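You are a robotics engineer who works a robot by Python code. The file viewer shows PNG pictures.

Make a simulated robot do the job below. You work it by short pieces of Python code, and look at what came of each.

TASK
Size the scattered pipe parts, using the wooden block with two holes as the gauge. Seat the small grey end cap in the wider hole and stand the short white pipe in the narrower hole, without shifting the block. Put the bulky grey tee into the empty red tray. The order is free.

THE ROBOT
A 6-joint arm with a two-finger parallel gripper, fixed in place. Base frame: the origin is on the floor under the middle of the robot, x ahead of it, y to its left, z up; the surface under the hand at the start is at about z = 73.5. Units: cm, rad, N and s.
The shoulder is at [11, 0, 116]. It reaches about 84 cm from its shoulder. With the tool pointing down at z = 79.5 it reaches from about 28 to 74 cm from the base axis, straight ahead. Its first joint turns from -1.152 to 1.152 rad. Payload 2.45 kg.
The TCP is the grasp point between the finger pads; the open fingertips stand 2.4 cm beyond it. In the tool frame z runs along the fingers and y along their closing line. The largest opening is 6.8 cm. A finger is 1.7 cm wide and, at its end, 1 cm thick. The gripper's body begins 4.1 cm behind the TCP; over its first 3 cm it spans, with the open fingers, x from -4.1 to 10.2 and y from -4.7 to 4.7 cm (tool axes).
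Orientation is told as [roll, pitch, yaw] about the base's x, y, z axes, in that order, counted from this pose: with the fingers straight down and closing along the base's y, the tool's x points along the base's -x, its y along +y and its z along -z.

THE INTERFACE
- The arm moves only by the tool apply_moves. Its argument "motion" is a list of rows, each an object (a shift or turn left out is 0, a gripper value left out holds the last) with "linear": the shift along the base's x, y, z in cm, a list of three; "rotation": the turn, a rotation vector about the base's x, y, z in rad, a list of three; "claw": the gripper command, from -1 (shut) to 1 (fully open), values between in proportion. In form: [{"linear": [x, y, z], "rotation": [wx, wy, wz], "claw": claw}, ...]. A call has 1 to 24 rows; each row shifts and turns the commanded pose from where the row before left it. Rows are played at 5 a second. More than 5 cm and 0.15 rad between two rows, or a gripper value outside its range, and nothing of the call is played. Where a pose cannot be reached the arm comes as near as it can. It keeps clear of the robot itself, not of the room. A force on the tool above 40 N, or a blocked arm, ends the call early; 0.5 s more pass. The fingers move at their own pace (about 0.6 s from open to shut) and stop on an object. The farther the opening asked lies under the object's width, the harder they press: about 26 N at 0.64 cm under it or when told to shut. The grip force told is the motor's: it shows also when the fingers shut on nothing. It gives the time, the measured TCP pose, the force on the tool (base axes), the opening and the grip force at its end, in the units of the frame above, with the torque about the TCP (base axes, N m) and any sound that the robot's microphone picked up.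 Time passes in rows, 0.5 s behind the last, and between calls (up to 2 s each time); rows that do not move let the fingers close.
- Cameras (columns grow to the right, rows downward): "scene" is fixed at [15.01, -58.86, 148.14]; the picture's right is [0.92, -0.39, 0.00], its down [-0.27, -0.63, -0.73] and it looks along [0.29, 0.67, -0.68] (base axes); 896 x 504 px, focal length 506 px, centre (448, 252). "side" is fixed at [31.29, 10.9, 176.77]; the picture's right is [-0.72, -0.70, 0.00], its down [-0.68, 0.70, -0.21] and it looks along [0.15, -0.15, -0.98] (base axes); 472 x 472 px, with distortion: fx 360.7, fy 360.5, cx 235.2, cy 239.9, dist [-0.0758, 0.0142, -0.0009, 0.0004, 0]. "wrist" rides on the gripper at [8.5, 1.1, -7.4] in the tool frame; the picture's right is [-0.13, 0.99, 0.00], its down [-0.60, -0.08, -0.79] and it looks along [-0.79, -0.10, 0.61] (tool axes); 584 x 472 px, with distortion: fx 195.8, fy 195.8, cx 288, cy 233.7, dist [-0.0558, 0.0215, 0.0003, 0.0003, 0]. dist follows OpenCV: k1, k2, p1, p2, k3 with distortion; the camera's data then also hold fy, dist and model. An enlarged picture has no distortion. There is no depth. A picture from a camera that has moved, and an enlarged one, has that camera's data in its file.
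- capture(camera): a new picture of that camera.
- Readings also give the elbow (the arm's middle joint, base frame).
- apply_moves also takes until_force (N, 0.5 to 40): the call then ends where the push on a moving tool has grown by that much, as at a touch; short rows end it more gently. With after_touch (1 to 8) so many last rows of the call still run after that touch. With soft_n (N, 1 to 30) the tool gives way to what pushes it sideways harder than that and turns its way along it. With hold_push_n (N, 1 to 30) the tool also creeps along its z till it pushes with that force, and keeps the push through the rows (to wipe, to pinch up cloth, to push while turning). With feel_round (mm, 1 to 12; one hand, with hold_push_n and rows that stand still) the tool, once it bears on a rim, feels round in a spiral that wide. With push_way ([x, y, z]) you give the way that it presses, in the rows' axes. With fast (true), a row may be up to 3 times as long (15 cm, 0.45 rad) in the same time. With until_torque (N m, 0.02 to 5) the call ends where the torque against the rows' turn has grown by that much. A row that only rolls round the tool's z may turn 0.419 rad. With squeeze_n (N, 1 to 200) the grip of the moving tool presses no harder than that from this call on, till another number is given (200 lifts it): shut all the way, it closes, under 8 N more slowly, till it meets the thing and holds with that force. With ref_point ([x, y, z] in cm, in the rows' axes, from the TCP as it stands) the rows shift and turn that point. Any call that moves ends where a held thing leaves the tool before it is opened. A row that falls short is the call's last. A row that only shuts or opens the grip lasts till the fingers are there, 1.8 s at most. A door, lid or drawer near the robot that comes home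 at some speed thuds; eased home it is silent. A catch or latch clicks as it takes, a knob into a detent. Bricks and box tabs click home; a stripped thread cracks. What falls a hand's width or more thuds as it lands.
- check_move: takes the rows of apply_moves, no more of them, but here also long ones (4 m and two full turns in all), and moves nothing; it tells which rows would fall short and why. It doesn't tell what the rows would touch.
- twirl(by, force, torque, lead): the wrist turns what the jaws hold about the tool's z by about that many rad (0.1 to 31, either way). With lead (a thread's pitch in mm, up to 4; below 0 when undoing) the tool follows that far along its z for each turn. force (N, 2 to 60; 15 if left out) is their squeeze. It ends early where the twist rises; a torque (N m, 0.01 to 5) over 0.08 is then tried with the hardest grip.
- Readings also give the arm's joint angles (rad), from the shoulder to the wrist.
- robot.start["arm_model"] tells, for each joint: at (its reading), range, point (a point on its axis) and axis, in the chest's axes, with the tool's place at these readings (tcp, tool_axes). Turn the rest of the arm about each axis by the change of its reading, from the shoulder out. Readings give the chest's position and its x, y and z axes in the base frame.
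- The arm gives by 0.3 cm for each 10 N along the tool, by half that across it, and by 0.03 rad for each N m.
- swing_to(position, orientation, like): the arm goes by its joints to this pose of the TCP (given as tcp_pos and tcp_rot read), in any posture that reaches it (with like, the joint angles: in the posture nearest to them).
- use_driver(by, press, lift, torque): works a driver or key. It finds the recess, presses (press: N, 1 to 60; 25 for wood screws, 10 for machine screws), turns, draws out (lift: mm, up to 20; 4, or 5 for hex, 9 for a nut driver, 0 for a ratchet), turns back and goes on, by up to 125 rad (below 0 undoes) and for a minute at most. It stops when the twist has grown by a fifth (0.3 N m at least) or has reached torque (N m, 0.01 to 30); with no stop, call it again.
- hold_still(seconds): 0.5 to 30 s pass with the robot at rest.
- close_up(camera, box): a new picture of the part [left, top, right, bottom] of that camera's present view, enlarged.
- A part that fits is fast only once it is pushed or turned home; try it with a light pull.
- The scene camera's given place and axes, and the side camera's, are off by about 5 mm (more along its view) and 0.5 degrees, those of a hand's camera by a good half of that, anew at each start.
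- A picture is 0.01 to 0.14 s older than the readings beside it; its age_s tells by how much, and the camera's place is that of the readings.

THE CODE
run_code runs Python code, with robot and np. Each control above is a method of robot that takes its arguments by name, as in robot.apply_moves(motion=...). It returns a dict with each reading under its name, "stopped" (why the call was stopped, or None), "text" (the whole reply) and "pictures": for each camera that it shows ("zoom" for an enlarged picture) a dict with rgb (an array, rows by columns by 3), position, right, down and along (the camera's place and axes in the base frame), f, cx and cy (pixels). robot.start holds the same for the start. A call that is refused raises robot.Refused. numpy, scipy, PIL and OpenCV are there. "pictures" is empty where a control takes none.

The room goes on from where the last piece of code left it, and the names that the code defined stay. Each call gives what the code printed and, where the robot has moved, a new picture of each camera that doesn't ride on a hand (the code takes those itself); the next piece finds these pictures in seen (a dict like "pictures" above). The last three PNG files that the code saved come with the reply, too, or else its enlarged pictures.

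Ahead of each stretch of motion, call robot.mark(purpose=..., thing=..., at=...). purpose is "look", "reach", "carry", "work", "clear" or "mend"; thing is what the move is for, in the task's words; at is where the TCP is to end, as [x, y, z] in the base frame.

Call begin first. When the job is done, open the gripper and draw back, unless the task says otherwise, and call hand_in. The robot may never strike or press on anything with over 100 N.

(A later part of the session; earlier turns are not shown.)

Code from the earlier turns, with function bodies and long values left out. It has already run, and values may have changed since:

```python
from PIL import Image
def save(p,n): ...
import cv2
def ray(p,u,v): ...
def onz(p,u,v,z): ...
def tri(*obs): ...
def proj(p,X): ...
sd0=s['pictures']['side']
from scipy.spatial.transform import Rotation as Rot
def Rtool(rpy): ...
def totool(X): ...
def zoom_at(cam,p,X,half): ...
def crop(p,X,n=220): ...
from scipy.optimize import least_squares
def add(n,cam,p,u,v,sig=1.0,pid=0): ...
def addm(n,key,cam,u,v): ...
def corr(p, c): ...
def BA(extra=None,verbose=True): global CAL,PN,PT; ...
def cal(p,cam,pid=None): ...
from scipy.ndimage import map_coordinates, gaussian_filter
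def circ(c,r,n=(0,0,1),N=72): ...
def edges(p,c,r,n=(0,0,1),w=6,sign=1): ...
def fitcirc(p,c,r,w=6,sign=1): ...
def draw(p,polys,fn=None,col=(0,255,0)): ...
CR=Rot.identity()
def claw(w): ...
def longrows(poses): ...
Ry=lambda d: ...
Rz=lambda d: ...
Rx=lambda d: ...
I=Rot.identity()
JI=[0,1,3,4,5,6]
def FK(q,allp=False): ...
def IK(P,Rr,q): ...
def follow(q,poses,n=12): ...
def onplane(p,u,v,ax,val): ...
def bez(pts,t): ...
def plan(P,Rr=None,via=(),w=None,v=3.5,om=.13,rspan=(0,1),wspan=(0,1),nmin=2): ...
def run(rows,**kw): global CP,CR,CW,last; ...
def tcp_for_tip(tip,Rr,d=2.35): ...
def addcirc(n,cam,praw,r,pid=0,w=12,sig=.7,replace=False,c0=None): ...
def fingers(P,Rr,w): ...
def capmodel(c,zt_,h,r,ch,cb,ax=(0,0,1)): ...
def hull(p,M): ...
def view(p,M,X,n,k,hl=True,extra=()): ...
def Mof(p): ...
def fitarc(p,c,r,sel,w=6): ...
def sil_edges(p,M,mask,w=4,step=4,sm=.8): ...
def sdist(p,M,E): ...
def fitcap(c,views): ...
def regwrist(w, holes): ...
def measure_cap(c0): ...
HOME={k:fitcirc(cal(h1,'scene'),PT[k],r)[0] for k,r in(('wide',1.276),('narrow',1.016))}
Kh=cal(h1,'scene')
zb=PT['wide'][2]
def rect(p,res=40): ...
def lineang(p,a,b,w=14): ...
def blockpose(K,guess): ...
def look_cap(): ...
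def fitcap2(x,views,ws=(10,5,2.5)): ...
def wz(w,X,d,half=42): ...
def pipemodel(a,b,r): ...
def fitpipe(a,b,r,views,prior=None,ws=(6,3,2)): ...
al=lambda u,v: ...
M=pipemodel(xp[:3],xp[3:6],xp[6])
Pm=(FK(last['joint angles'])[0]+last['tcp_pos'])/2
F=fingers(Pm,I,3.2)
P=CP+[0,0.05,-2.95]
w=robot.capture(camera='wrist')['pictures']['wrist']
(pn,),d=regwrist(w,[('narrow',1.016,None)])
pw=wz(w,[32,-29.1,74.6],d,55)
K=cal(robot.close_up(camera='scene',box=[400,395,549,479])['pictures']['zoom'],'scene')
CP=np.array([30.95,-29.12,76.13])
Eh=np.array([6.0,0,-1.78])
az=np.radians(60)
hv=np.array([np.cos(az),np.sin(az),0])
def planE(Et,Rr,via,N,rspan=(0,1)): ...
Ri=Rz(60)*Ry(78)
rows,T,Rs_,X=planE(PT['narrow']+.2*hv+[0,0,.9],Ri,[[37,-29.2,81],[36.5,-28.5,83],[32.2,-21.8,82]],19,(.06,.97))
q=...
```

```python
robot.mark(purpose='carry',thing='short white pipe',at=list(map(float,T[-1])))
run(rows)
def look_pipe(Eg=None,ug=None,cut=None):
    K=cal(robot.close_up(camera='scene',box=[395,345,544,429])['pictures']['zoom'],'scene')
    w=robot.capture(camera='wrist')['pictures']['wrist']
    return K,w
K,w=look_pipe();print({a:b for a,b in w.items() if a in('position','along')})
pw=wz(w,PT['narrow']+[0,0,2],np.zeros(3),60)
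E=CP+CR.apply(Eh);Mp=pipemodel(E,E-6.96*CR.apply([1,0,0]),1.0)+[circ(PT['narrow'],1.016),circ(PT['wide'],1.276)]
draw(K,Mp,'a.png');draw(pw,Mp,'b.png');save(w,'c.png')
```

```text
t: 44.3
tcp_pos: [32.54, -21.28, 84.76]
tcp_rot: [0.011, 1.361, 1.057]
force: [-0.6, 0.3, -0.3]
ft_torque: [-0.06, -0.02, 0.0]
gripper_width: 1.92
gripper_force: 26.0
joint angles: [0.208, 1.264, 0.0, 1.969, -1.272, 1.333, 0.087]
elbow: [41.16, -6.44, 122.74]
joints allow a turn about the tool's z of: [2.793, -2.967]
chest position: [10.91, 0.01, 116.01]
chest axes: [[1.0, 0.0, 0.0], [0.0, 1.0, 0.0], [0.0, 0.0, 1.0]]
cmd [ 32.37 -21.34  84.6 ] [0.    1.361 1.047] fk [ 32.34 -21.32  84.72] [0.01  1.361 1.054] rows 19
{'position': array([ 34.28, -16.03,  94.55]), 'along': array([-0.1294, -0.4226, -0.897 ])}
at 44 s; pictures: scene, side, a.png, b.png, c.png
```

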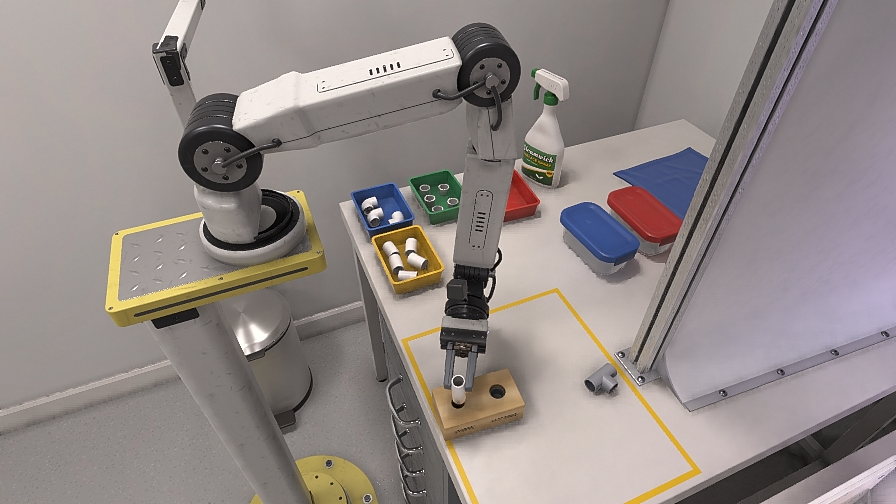

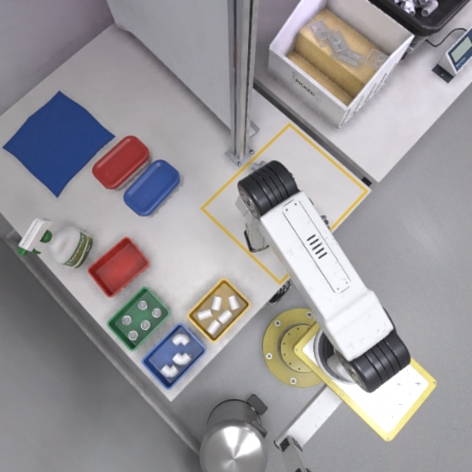

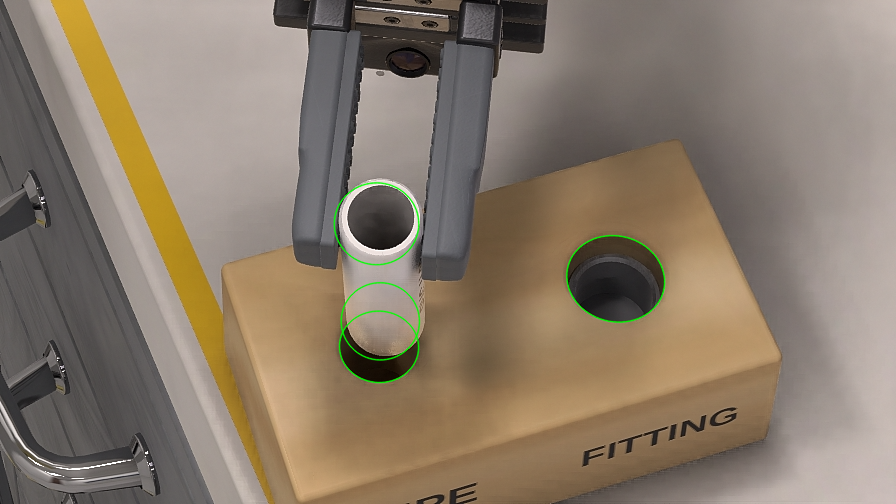

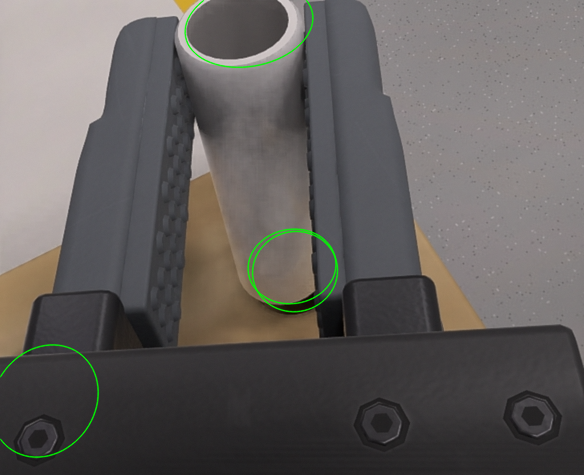

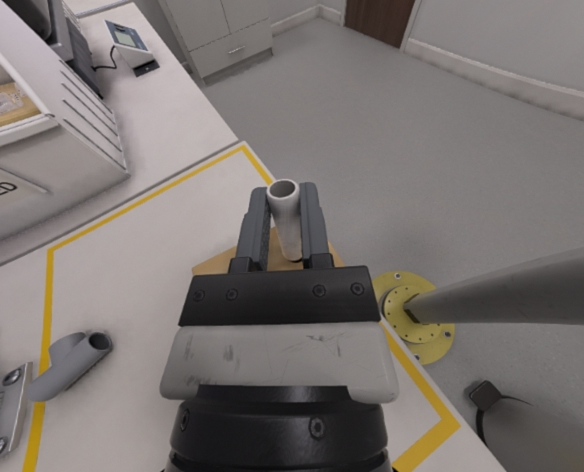

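```python
zt=PT['t2i'][2]
def tape_edges(p,a,b,w=14,n=40):
    g=p['rgb'].astype(float);g=gaussian_filter((g[...,0]+g[...,1])/2-g[...,2],.8)
    Xs=np.array(a)+np.outer(np.linspace(0,1,n),np.array(b)-a);U=proj(p,Xs);dd=U[-1]-U[0];nn=np.array([dd[1],-dd[0]])/np.linalg.norm(dd);return g,U,nn
def corner(p,X,dirs,sgn,w=14,L=3.0):
    # X: guess; dirs: the two ways the tape runs from it; sgn +1 for the outer corner, -1 for the inner
    lines=[]
    for d1,d2 in (dirs,dirs[::-1]):
        d1=np.array(d1,float);d2=np.array(d2,float)
        g,U,nn=tape_edges(p,X+.6*d1,X+L*d1)
        if (proj(p,X+d2*.5*sgn)[0]-proj(p,X)[0])@nn<0:nn=-nn
        t=np.arange(-w,w,.1);E=[]
        for u in U:
            if not(w<u[0]<g.shape[1]-w and w<u[1]<g.shape[0]-w):continue
            q=u+np.outer(t,nn);E.append(q[np.argmax(np.gradient(map_coordinates(g,[q[:,1],q[:,0]],order=3)))])
        vx,vy,x0,y0=cv2.fitLine(np.array(E,np.float32),cv2.DIST_HUBER,0,.01,.01).ravel();lines.append((-vy,vx,-vy*x0+vx*y0))
    Ln=np.array(lines);return np.linalg.solve(Ln[:,:2],Ln[:,2])
X_,Y_=np.array([1,0,0]),np.array([0,1,0])
TD={'t1':(X_,-Y_),'t2':(-X_,-Y_),'t3':(-X_,Y_),'t4':(X_,Y_)}
S4=cal(zoom_at('side',cal(sd0,'side'),[29,-43.6,zt],39),'side')
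for k,sg in(('o',1),('i',-1)):
    g_=PT['t1'+k]+PT['t3'+k]-PT['t2'+k];m=onz(S4,*corner(S4,g_,TD['t4'],sg,8),zt);print(g_.round(3),m.round(3));PT['t4'+k]=(g_+m)/2
def regtape(w,keys=('t1','t3','t4')):
    O=[]
    for t_ in keys:
        p=wz(w,PT[t_+'i'],np.zeros(3))
        for k,sg in(('o',1),('i',-1)): O.append((p,PT[t_+k],corner(p,PT[t_+k],TD[t_],sg,22,2.2)))
    so=least_squares(lambda c:np.r_[np.concatenate([proj(corr(p,c),X)[0]-uv for p,X,uv in O]),c/[.2,.2,.2,.0015,.0015,.0015]],np.zeros(6))
    print('tape reg',so.x.round(4),so.fun.round(1));return so.x
cw=regtape(w)
pw=corr(wz(w,PT['narrow']+[0,0,4],np.zeros(3),55),cw)
E=CP+CR.apply(Eh)+[.12,0,.12];Tp=E-6.96*CR.apply([1,0,0])
Mp=pipemodel(E,Tp,1.0)
Image.fromarray(np.hstack([view(K,Mp,(E+Tp)/2,130,3,extra=[circ(PT['narrow'],1.016)]),view(pw,Mp,(E+Tp)/2,260,1.5,extra=[circ(PT['narrow'],1.016),Mp[1]])])).save('a.png')
```

```text
[ 28.586 -44.106  73.374] [ 28.532 -44.096  73.367]
[ 29.466 -43.175  73.352] [ 29.42  -43.204  73.367]
tape reg [ 0.0555 -0.0449 -0.0115  0.0003  0.0003 -0.0008] [-0.9 -0.5  1.   0.5 -0.3 -0.2  0.5  0.1 -0.6 -0.3 -0.   0.2  0.3 -0.2 -0.1  0.2  0.2 -0.6]
at 44 s; pictures: a.png
```

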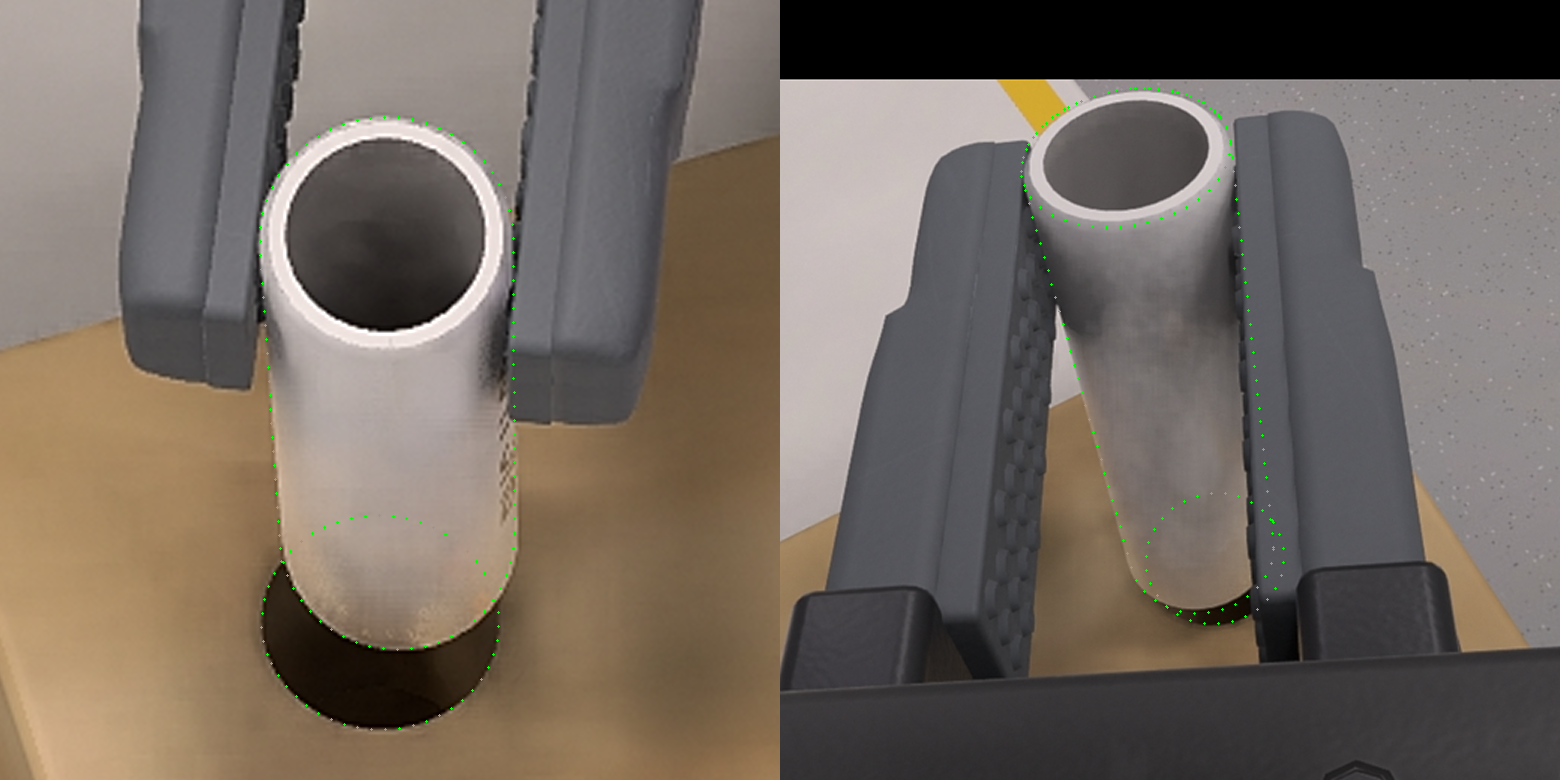

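```python
def pm(x,ch=.1):
    a=np.array([x[3],x[4],1.]);a/=np.linalg.norm(a);b=np.array(x[:3])
    return [circ(b,1-ch,a),circ(b+ch*a,1.0,a),circ(b+(7-ch)*a,1.0,a),circ(b+7*a,1-ch,a)],b+7*a,a
def fitheld(x,K,pw,ws=(6,3,2),bottom=True):
    x=np.r_[x[:5],.8,.1]
    for w_ in ws:
        M,top,a=pm(x,x[6]);ut,vt=proj(K,top)[0];uw,vw=proj(pw,x[:3])[0];vb=proj(K,PT['narrow'])[0,1];vwb=proj(pw,PT['narrow'])[0,1]
        Es=[sil_edges(K,M,lambda u,v:v>vt+55 and (bottom or v<vb-22),w_,2),sil_edges(pw,M,lambda u,v:v>vw-110 and u<uw+22 and (bottom or v<vwb-30),w_,3)]
        Ei=[edges(p,top,x[5],a,w=w_) for p in (K,pw)];x0=x.copy()
        def f(d):
            y=x0+d-1;M,top,a=pm(y,y[6])
            return np.r_[sdist(K,M,Es[0]),.5*sdist(pw,M,Es[1]),sdist(K,[circ(top,y[5],a)],Ei[0]),.5*sdist(pw,[circ(top,y[5],a)],Ei[1]),(y[6]-.1)/.02]
        so=least_squares(f,np.ones(7),diff_step=1e-3,loss='soft_l1',f_scale=.3);x=x0+so.x-1
    o=x[:3]-PT['narrow'];lv=np.array([hv[1],-hv[0],0])
    print('pipe',x.round(3),'res',np.median(np.abs(so.fun)).round(2),'| along hv %.3f lateral %.3f z %.3f | tilt hv %.3f lateral %.3f'%(o@hv,o@lv,o[2],x[3:5]@hv[:2],x[3:5]@lv[:2]))
    M,top,a=pm(x,x[6]);c=x[:3]+3.5*a
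    Image.fromarray(np.hstack([view(K,M,c,130,3,extra=[circ(PT['narrow'],1.016),circ(top,x[5],a)]),view(pw,M,c,260,1.5,extra=[circ(PT['narrow'],1.016),circ(top,x[5],a)])])).save('a.png')
    return x
a=-CR.apply([1,0,0]);xh=fitheld(np.r_[E,a[:2]/a[2]],K,pw)
lv=np.array([hv[1],-hv[0],0])
```

```text
pipe [ 32.259 -21.806  78.47   -0.108  -0.174   0.789   0.07 ] res 0.1 | along hv 0.232 lateral 0.137 z 1.007 | tilt hv -0.204 lateral -0.006
at 44 s; pictures: a.png
```

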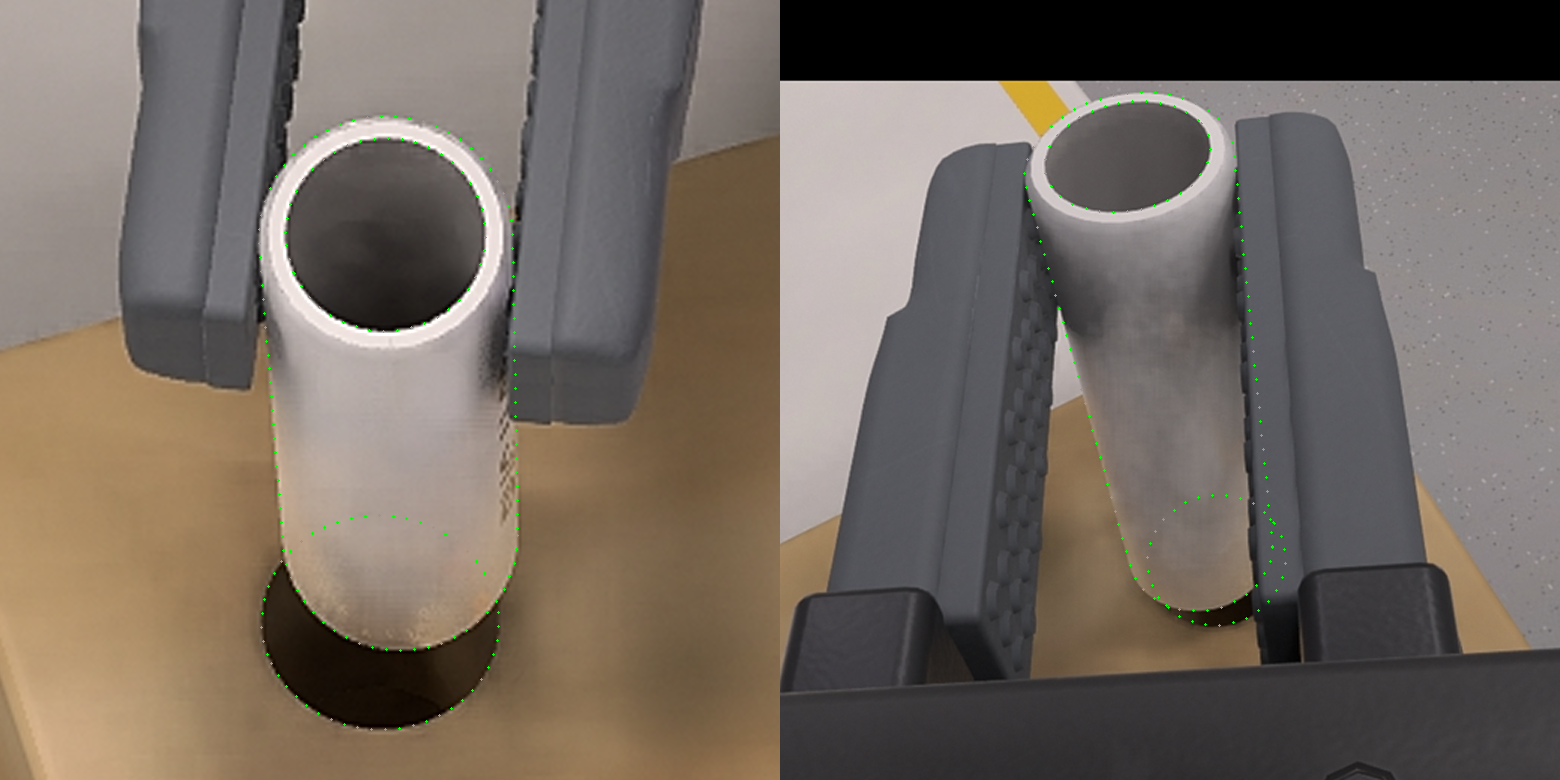

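```python
dP=-.137*lv-.05*hv+np.array([0,0,-1.0])
robot.mark(purpose='carry',thing='short white pipe',at=list(map(float,CP+dP)))
L3=lambda v:[float(k) for k in v]
run([{'linear':L3([dP[0]/2,dP[1]/2,-.25])}]*2+[{'linear':[0,0,-.2]},{'linear':[0,0,-.15]},{'linear':[0,0,-.15]}],until_force=2.5)
def state(guess,bottom=False,ws=(6,3,2)):
    global K,w,pw
    K,w=look_pipe();cw=regtape(w)
    pw=corr(wz(w,np.array(guess[:3])+[0,0,3.3],np.zeros(3),55),cw)
    wd=fitcirc(K,PT['wide'],1.276,w=8);ang=lineang(K,[29.3,-25.25,zb],[40.5,-26.3,zb],1) if False else None
    x=fitheld(guess,K,pw,ws,bottom);print('wide',wd,'shift',(wd[0]-HOME['wide']).round(3));save(K,'b.png');return x
xh=state(np.r_[xh[:3]+dP,xh[3:5]])
```

```text
t: 46.1
tcp_pos: [32.32, -21.23, 83.74]
tcp_rot: [0.008, 1.361, 1.053]
force: [0.3, -0.3, -0.2]
ft_torque: [-0.02, 0.02, 0.02]
gripper_width: 1.92
gripper_force: 25.6
joint angles: [0.208, 1.292, 0.0, 1.95, -1.274, 1.33, 0.096]
elbow: [41.46, -6.51, 122.13]
joints allow a turn about the tool's z of: [2.793, -2.967]
chest position: [10.91, 0.01, 116.01]
chest axes: [[1.0, 0.0, 0.0], [0.0, 1.0, 0.0], [0.0, 0.0, 1.0]]
stopped in row 5: the force on the tool changed by as much as was asked; the commanded pose now lies on the row's line, as far along as the tool got
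cmd [ 32.23 -21.31  83.6 ] [0.    1.361 1.047] fk [ 32.21 -21.29  83.85] [0.009 1.361 1.054] rows 5
STOPPED stopped in row 5: the force on the tool changed by as much as was asked; the commanded pose now lies on the row's line, as far along as the tool got
tape reg [ 0.0735 -0.1741  0.0671  0.0004  0.001   0.0013] [-1.  -0.5  1.1  0.7 -0.3 -0.5  0.6 -0.2 -0.6 -0.1  0.1  0.2  0.4 -0.9  0.3  0.3  0.7  0.9]
pipe [ 32.14  -21.738  77.593  -0.11   -0.179   0.789   0.1  ] res 0.1 | along hv 0.232 lateral -0.000 z 0.130 | tilt hv -0.210 lateral -0.006
wide (array([ 38.52 , -22.541,  77.463]), np.float64(1.277), 0.003) shift [-0.002  0.041  0.   ]
at 46 s; pictures: scene, side, a.png, b.png
```

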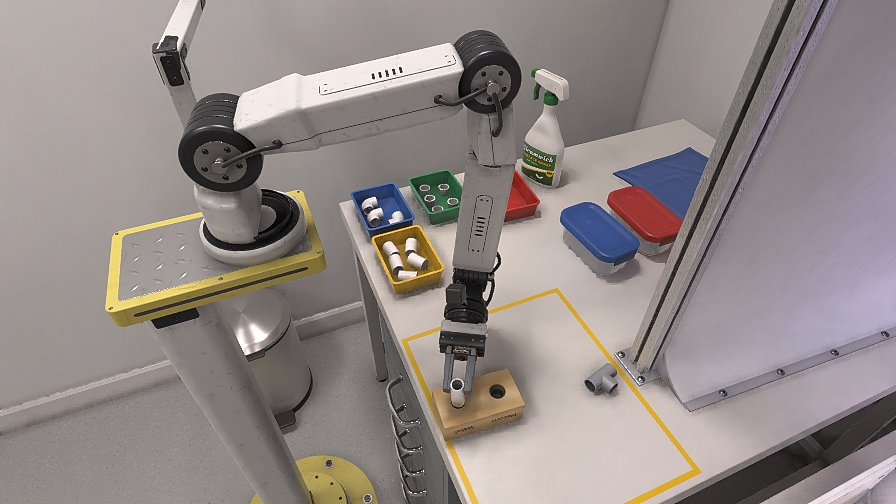

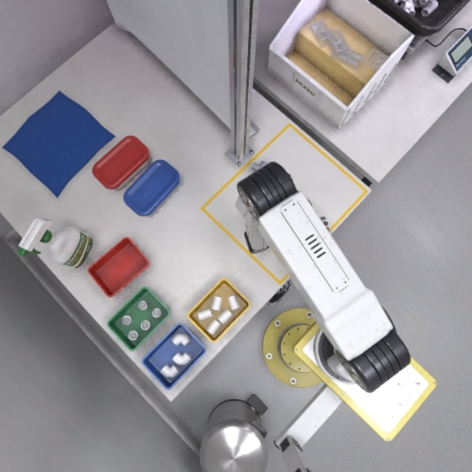

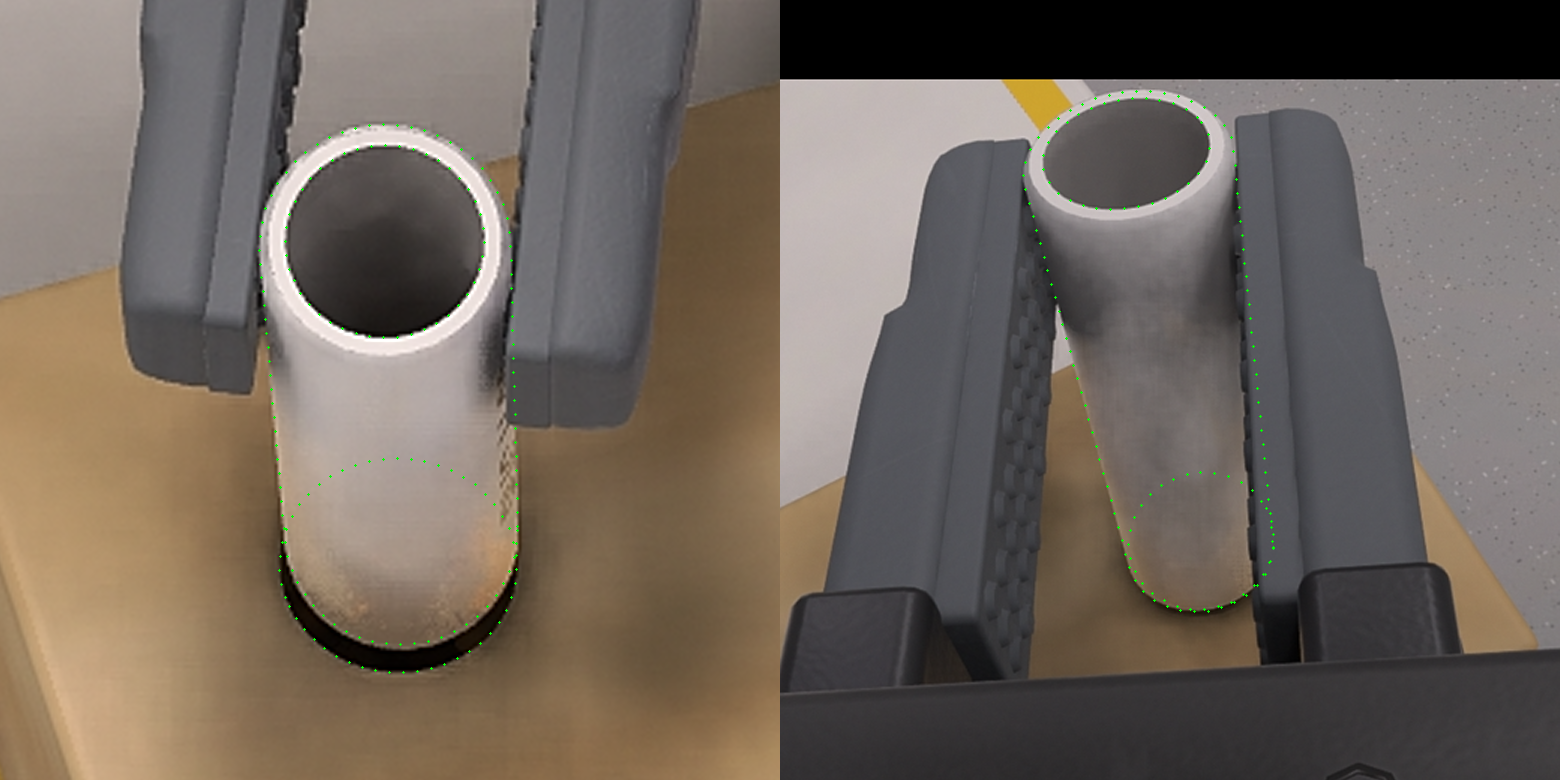

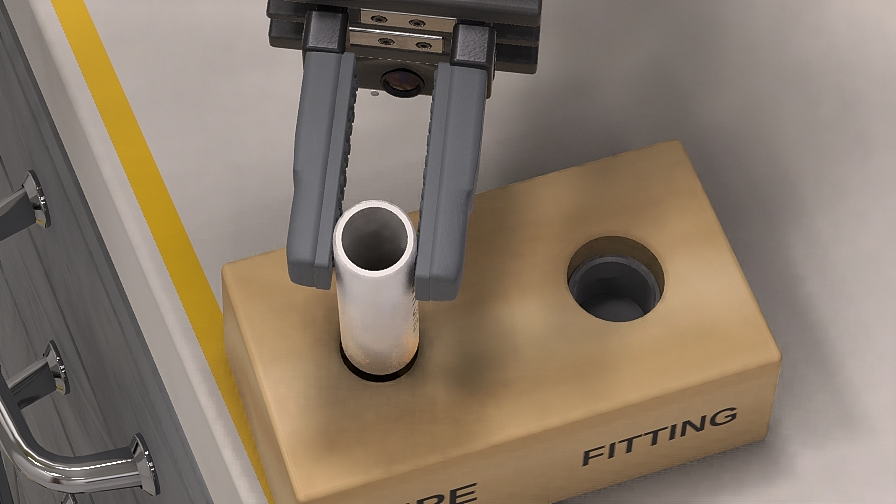

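```python
CP=xh[:3]-CR.apply(Eh)
robot.mark(purpose='work',thing='short white pipe',at=L3(CP-.3*hv+[0,0,-.4]))
run([{'linear':L3(-.05*hv)}]*6+[{'linear':[0,0,0]}]*2,hold_push_n=2,push_way=[0,0,-1])
fk0=np.array([32.21,-21.29,83.85]);fk1=FK(last['joint angles'])[0]
xh=state(np.r_[xh[:3]+fk1-fk0,xh[3:5]],ws=(10,4,2))
```

```text
t: 47.8
tcp_pos: [32.27, -21.5, 83.86]
tcp_rot: [0.008, 1.357, 1.055]
force: [0.3, 1.1, 1.1]
mean force: [0.18, 0.84, 0.65]
ft_torque: [0.02, 0.01, -0.01]
gripper_width: 1.92
gripper_force: 26.0
joint angles: [0.215, 1.293, 0.0, 1.95, -1.285, 1.328, 0.098]
elbow: [41.43, -6.62, 121.87]
joints allow a turn about the tool's z of: [2.793, -2.967]
chest position: [10.91, 0.01, 116.01]
chest axes: [[1.0, 0.0, 0.0], [0.0, 1.0, 0.0], [0.0, 0.0, 1.0]]
cmd [ 32.24 -21.57  83.83] [0.    1.361 1.047] fk [ 32.19 -21.51  83.77] [0.006 1.358 1.054] rows 8
tape reg [ 0.0861 -0.1984  0.0656  0.      0.0013  0.0002] [-0.8 -0.5  1.1  0.6 -0.2 -0.5  0.6 -0.2 -0.9  0.1 -0.2  0.4  0.4 -1.   0.3  0.   0.9  0.2]
pipe [ 32.035 -21.958  77.473  -0.11   -0.179   0.79    0.1  ] res 0.1 | along hv -0.011 lateral 0.019 z 0.010 | tilt hv -0.210 lateral -0.006
wide (array([ 38.505, -22.583,  77.463]), np.float64(1.277), 0.003) shift [-0.017 -0.001  0.   ]
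at 48 s; pictures: scene, side, a.png, b.png
```

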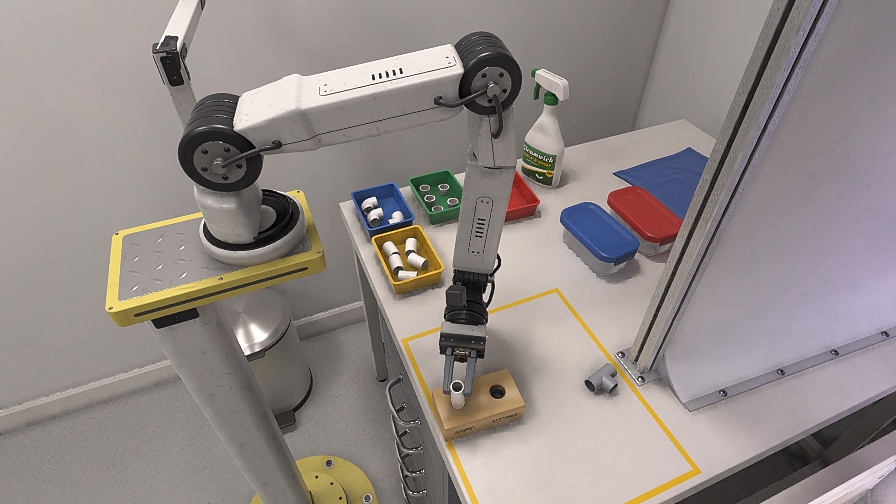

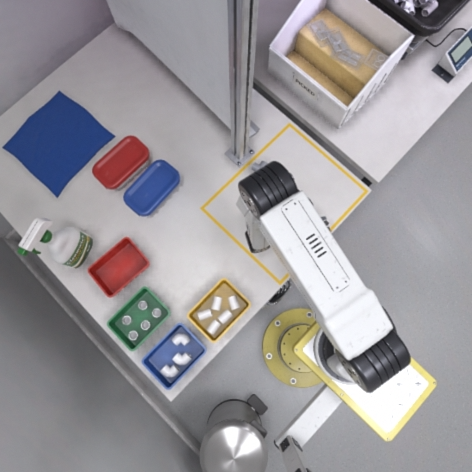

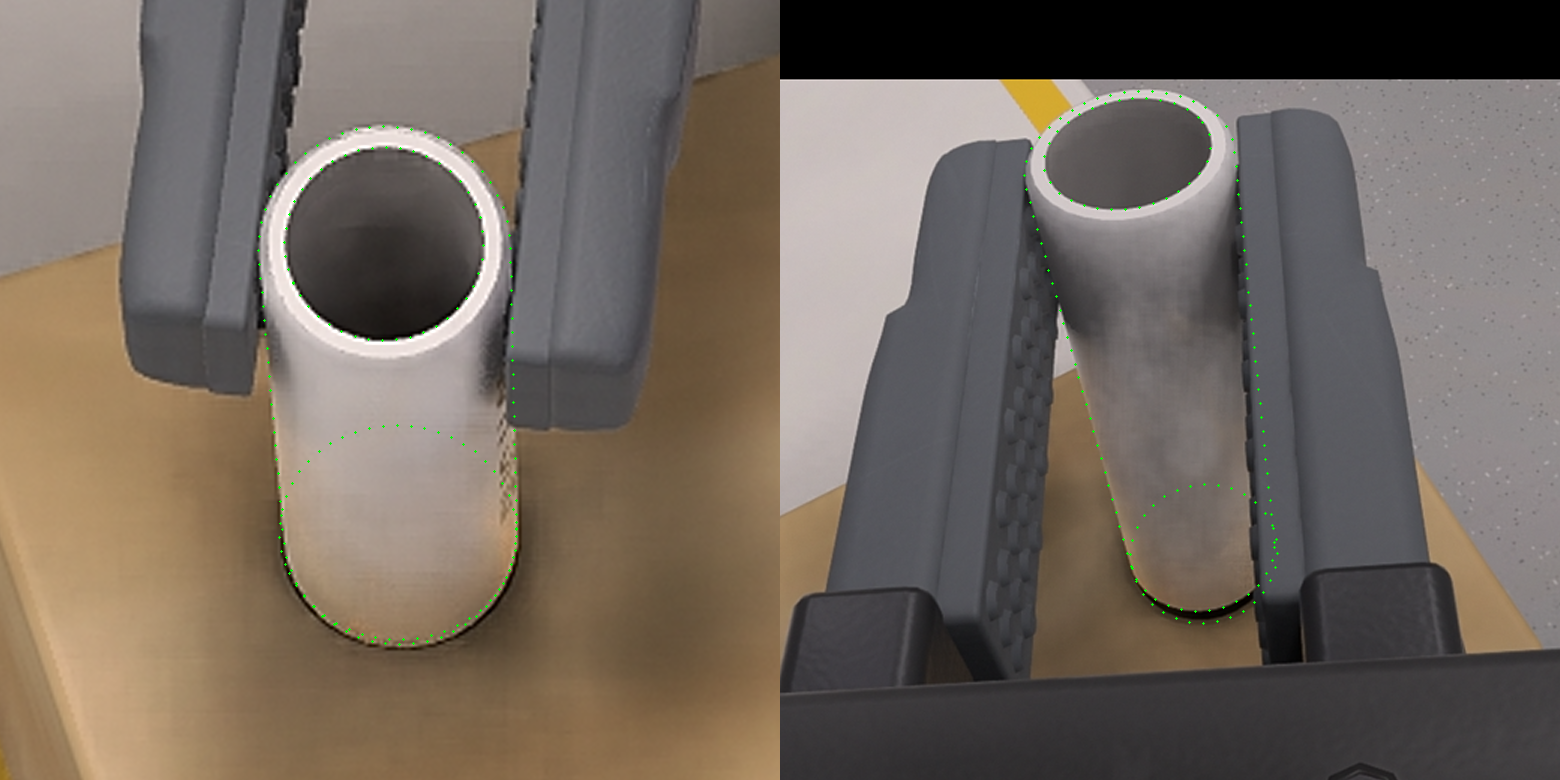

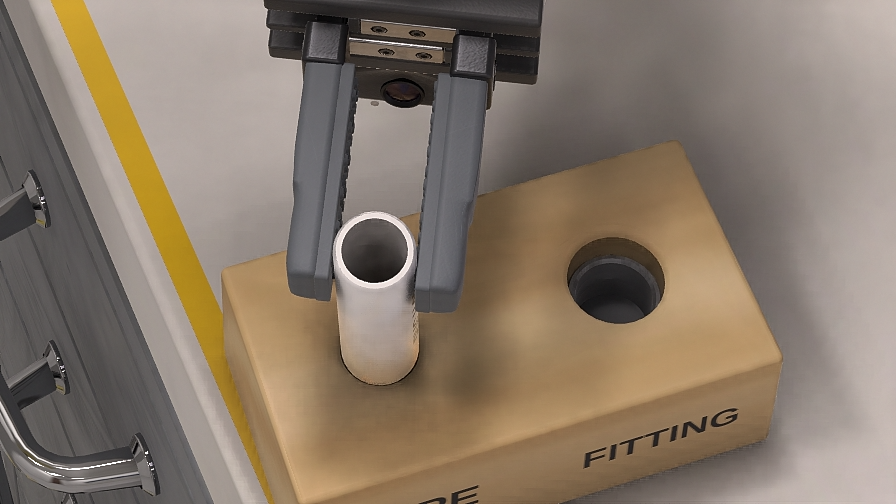

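```python
CP=xh[:3]-CR.apply(Eh)
a=np.array([xh[3],xh[4],1]);a/=np.linalg.norm(a);rv=np.cross(a,[0,0,1]);rv*=np.arccos(a[2])/np.linalg.norm(rv)
ref=CR.apply(Eh);dE=np.array([-.03,-.2,-.45]);Rup=Rot.from_rotvec(rv)*CR
robot.mark(purpose='work',thing='short white pipe',at=L3(xh[:3]+dE-Rup.apply(Eh)))
wt=np.array([.4,.8,1,1,1,1,1,1,1,1,.8,.4]);wt/=wt.sum()
f0=FK(last['joint angles']);e0=f0[0]+f0[1].apply(Eh)
run([{'linear':L3(dE*k),'rotation':L3(rv*k)} for k in wt]+[{'linear':[0,0,0]}]*2,hold_push_n=2,push_way=[0,0,-1],ref_point=L3(ref))
f1=FK(last['joint angles']);e1=f1[0]+f1[1].apply(Eh);print('end moved',e1-e0)
xh=state(np.r_[xh[:3]+e1-e0,0,0],ws=(10,4,2))
```

```text
t: 50.9
tcp_pos: [32.9, -20.7, 82.91]
tcp_rot: [0.608, 1.562, 1.651]
force: [-0.8, 0.2, 0.2]
mean force: [0.1, -0.2, 0.51]
ft_torque: [0.03, 0.03, -0.03]
gripper_width: 1.92
gripper_force: 26.2
joint angles: [0.173, 1.431, 0.0, 1.808, -1.218, 1.531, 0.087]
elbow: [42.3, -5.41, 117.53]
joints allow a turn about the tool's z of: [2.793, -2.967]
chest position: [10.91, 0.01, 116.01]
chest axes: [[1.0, 0.0, 0.0], [0.0, 1.0, 0.0], [0.0, 0.0, 1.0]]
cmd [ 32.25 -21.73  83.26] [1.21  1.565 2.257] fk [ 32.82 -20.67  83.05] [0.621 1.564 1.665] rows 14
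end moved [-0.03344501 -0.24559497 -0.49107136]
Traceback (most recent call last):
  File "code39", line 10, in <module>
    xh=state(np.r_[xh[:3]+e1-e0,0,0],ws=(10,4,2))
  File "code37", line 8, in state
    K,w=look_pipe();cw=regtape(w)
                       ~~~~~~~^^^
  File "code35", line 28, in regtape
    for k,sg in(('o',1),('i',-1)): O.append((p,PT[t_+k],corner(p,PT[t_+k],TD[t_],sg,22,2.2)))
                                                        ~~~~~~^^^^^^^^^^^^^^^^^^^^^^^^^^^^^
  File "code35", line 17, in corner
    vx,vy,x0,y0=cv2.fitLine(np.array(E,np.float32),cv2.DIST_HUBER,0,.01,.01).ravel();lines.append((-vy,vx,-vy*x0+vx*y0))
                ~~~~~~~~~~~^^^^^^^^^^^^^^^^^^^^^^^^^^^^^^^^^^^^^^^^^^^^^^^^^
cv2.error: OpenCV(4.12.0) /io/opencv/modules/imgproc/src/linefit.cpp:618: error: (-215:Assertion failed) npoints2 >= 0 || npoints3 >= 0 in function 'fitLine'
at 51 s; pictures: scene, side, 163_zoom.png, 165_zoom.png
```

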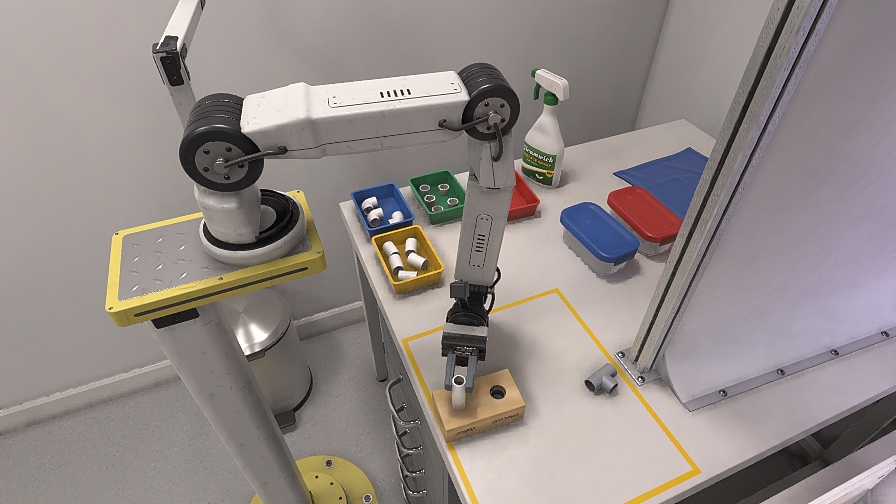

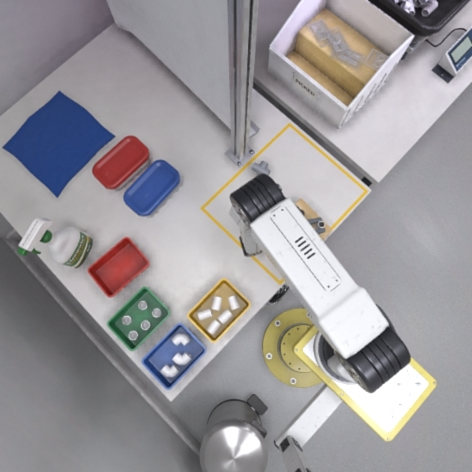

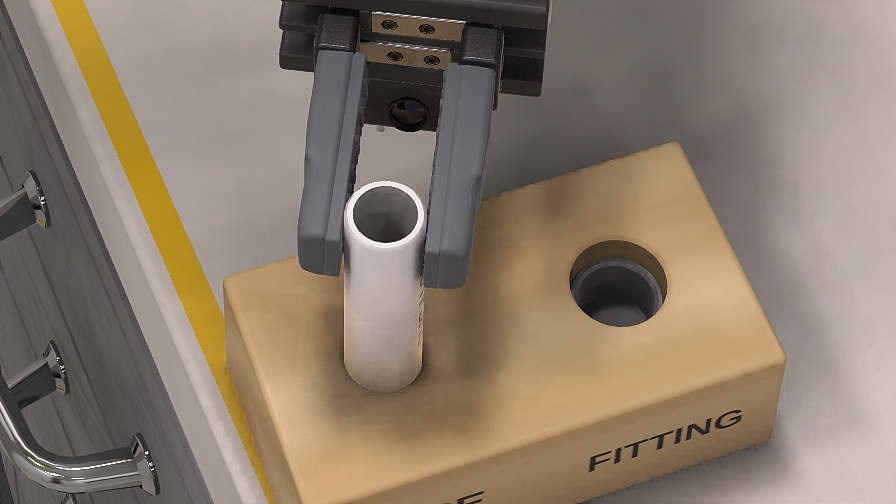

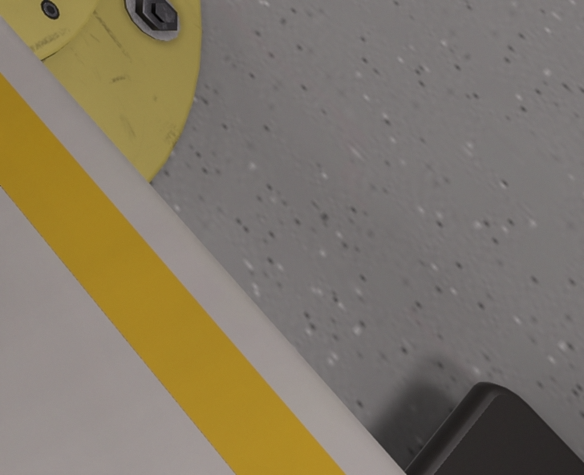

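```python
def blockshift(K):
    # register the block's top and front faces against the first picture
    A=cv2.cvtColor(rect(Kh),cv2.COLOR_RGB2GRAY).astype(np.float32);B=cv2.cvtColor(rect(K),cv2.COLOR_RGB2GRAY).astype(np.float32);out=[]
    for cx,cy in((29.05,-18.7),(41.55,-26.2),(31.2,-27.0)):
        i,j=int((cy+28)*40),int((cx-27)*40);n=20;m=16
        r=cv2.matchTemplate(B[i-n-m:i+n+m,j-n-m:j+n+m],A[i-n:i+n,j-n:j+n],cv2.TM_CCOEFF_NORMED);_,mx,_,loc=cv2.minMaxLoc(r)
        out.append(((cx,cy),(np.array(loc)-m)/40,round(mx,2)))
    print('block',out,'wide',(fitcirc(K,HOME['wide'],1.276,w=8)[0]-HOME['wide']).round(3))
def state(guess,ws=(10,4,2)):
    global K,w,pw
    K,w=look_pipe();cw=regtape(w,('t3','t4'))
    pw=corr(wz(w,np.array(guess[:3])+[0,0,3.3],np.zeros(3),55),cw)
    x=fitheld(guess,K,pw,ws,False);blockshift(K);save(K,'b.png');return x
PT['narrow']=HOME['narrow'].copy()
xh=state(np.r_[xh[:3]+e1-e0,0,0])
```

```text
tape reg [-0.0082  0.0268  0.1523 -0.0002  0.      0.0004] [-0.4 -0.3  0.4  0.1 -0.3 -0.1  0.3  0.3 -0.   0.1  0.8 -0.1  0.   0.3]
pipe [ 32.037 -22.157  76.969  -0.004  -0.003   0.788   0.1  ] res 0.11 | along hv 0.091 lateral -0.018 z -0.494 | tilt hv -0.004 lateral -0.002
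block [((29.05, -18.7), array([ 0.   , -0.125]), 0.57), ((41.55, -26.2), array([-0.05, -0.15]), 0.85), ((31.2, -27.0), array([0.4, 0.4]), 0.06)] wide [ 0.    -0.106  0.   ]
at 51 s; pictures: a.png, b.png
```

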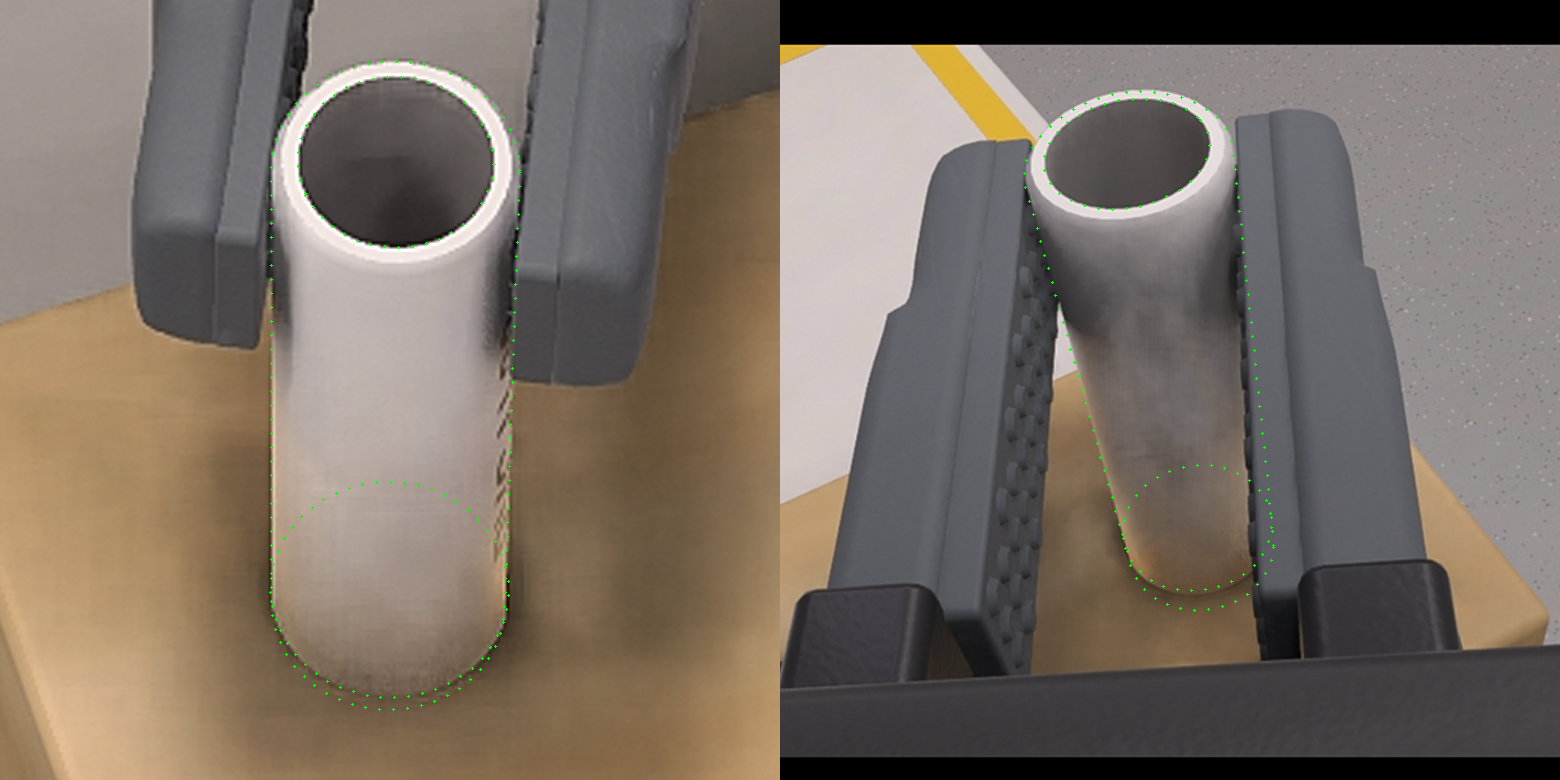

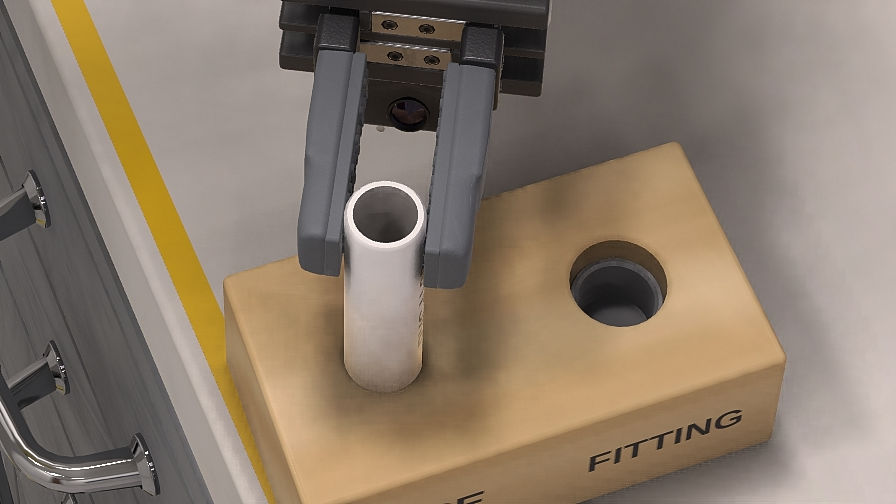

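```python
CP=np.array([32.86,-20.68,83.0])
robot.mark(purpose='work',thing='short white pipe',at=L3(CP+[0,0,-2.5]))
f0=FK(last['joint angles']);e0=f0[0]+f0[1].apply(Eh)
run([{'linear':[0,0,-k]} for k in (.2,.3,.35,.35,.35,.3,.25,.2,.15,.12,.12,.12)],until_force=3)
f1=FK(last['joint angles']);e1=f1[0]+f1[1].apply(Eh);print('end moved',e1-e0)
xh=state(np.r_[xh[:3]+e1-e0,0,0])
```

```text
t: 53.5
tcp_pos: [32.95, -20.61, 80.63]
tcp_rot: [0.663, 1.564, 1.708]
force: [0.3, -0.4, 0.9]
ft_torque: [0.01, 0.02, 0.0]
gripper_width: 1.92
gripper_force: 25.9
joint angles: [0.171, 1.506, 0.0, 1.731, -1.216, 1.531, 0.086]
elbow: [42.16, -5.26, 115.23]
joints allow a turn about the tool's z of: [2.793, -2.967]
chest position: [10.91, 0.01, 116.01]
chest axes: [[1.0, 0.0, 0.0], [0.0, 1.0, 0.0], [0.0, 0.0, 1.0]]
stopped in row 11: the force on the tool changed by as much as was asked; the commanded pose now lies on the row's line, as far along as the tool got
cmd [ 32.86 -20.68  80.19] [1.21  1.565 2.257] fk [ 32.93 -20.62  80.65] [0.472 1.564 1.516] rows 12
STOPPED stopped in row 11: the force on the tool changed by as much as was asked; the commanded pose now lies on the row's line, as far along as the tool got
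end moved [ 0.11359784  0.04475127 -2.39611104]
tape reg [ 0.0312 -0.0516  0.1234 -0.0001 -0.      0.0007] [-0.5 -0.3  0.4  0.1 -0.3 -0.1  0.3  0.4  0.2 -0.3  0.6 -0.1 -0.   0.4]
Traceback (most recent call last):
  File "code40", line 14, in state
    x=fitheld(guess,K,pw,ws,False);blockshift(K);save(K,'b.png');return x
  File "code36", line 14, in fitheld
    so=least_squares(f,np.ones(7),diff_step=1e-3,loss='soft_l1',f_scale=.3);x=x0+so.x-1
  File "code36", line 13, in f
    return np.r_[sdist(K,M,Es[0]),.5*sdist(pw,M,Es[1]),sdist(K,[circ(top,y[5],a)],Ei[0]),.5*sdist(pw,[circ(top,y[5],a)],Ei[1]),(y[6]-.1)/.02]
                                     ~~~~~^^^^^^^^^^^^
  File "code21", line 16, in sdist
    return (E@n.T-(A*n).sum(1)).max(1)
            ~^~~~
ValueError: matmul: Input operand 1 has a mismatch in its core dimension 0, with gufunc signature (n?,k),(k,m?)->(n?,m?) (size 2 is different from 0)
at 54 s; pictures: scene, side, 175_zoom.png, 176_zoom.png, 177_zoom.png
```

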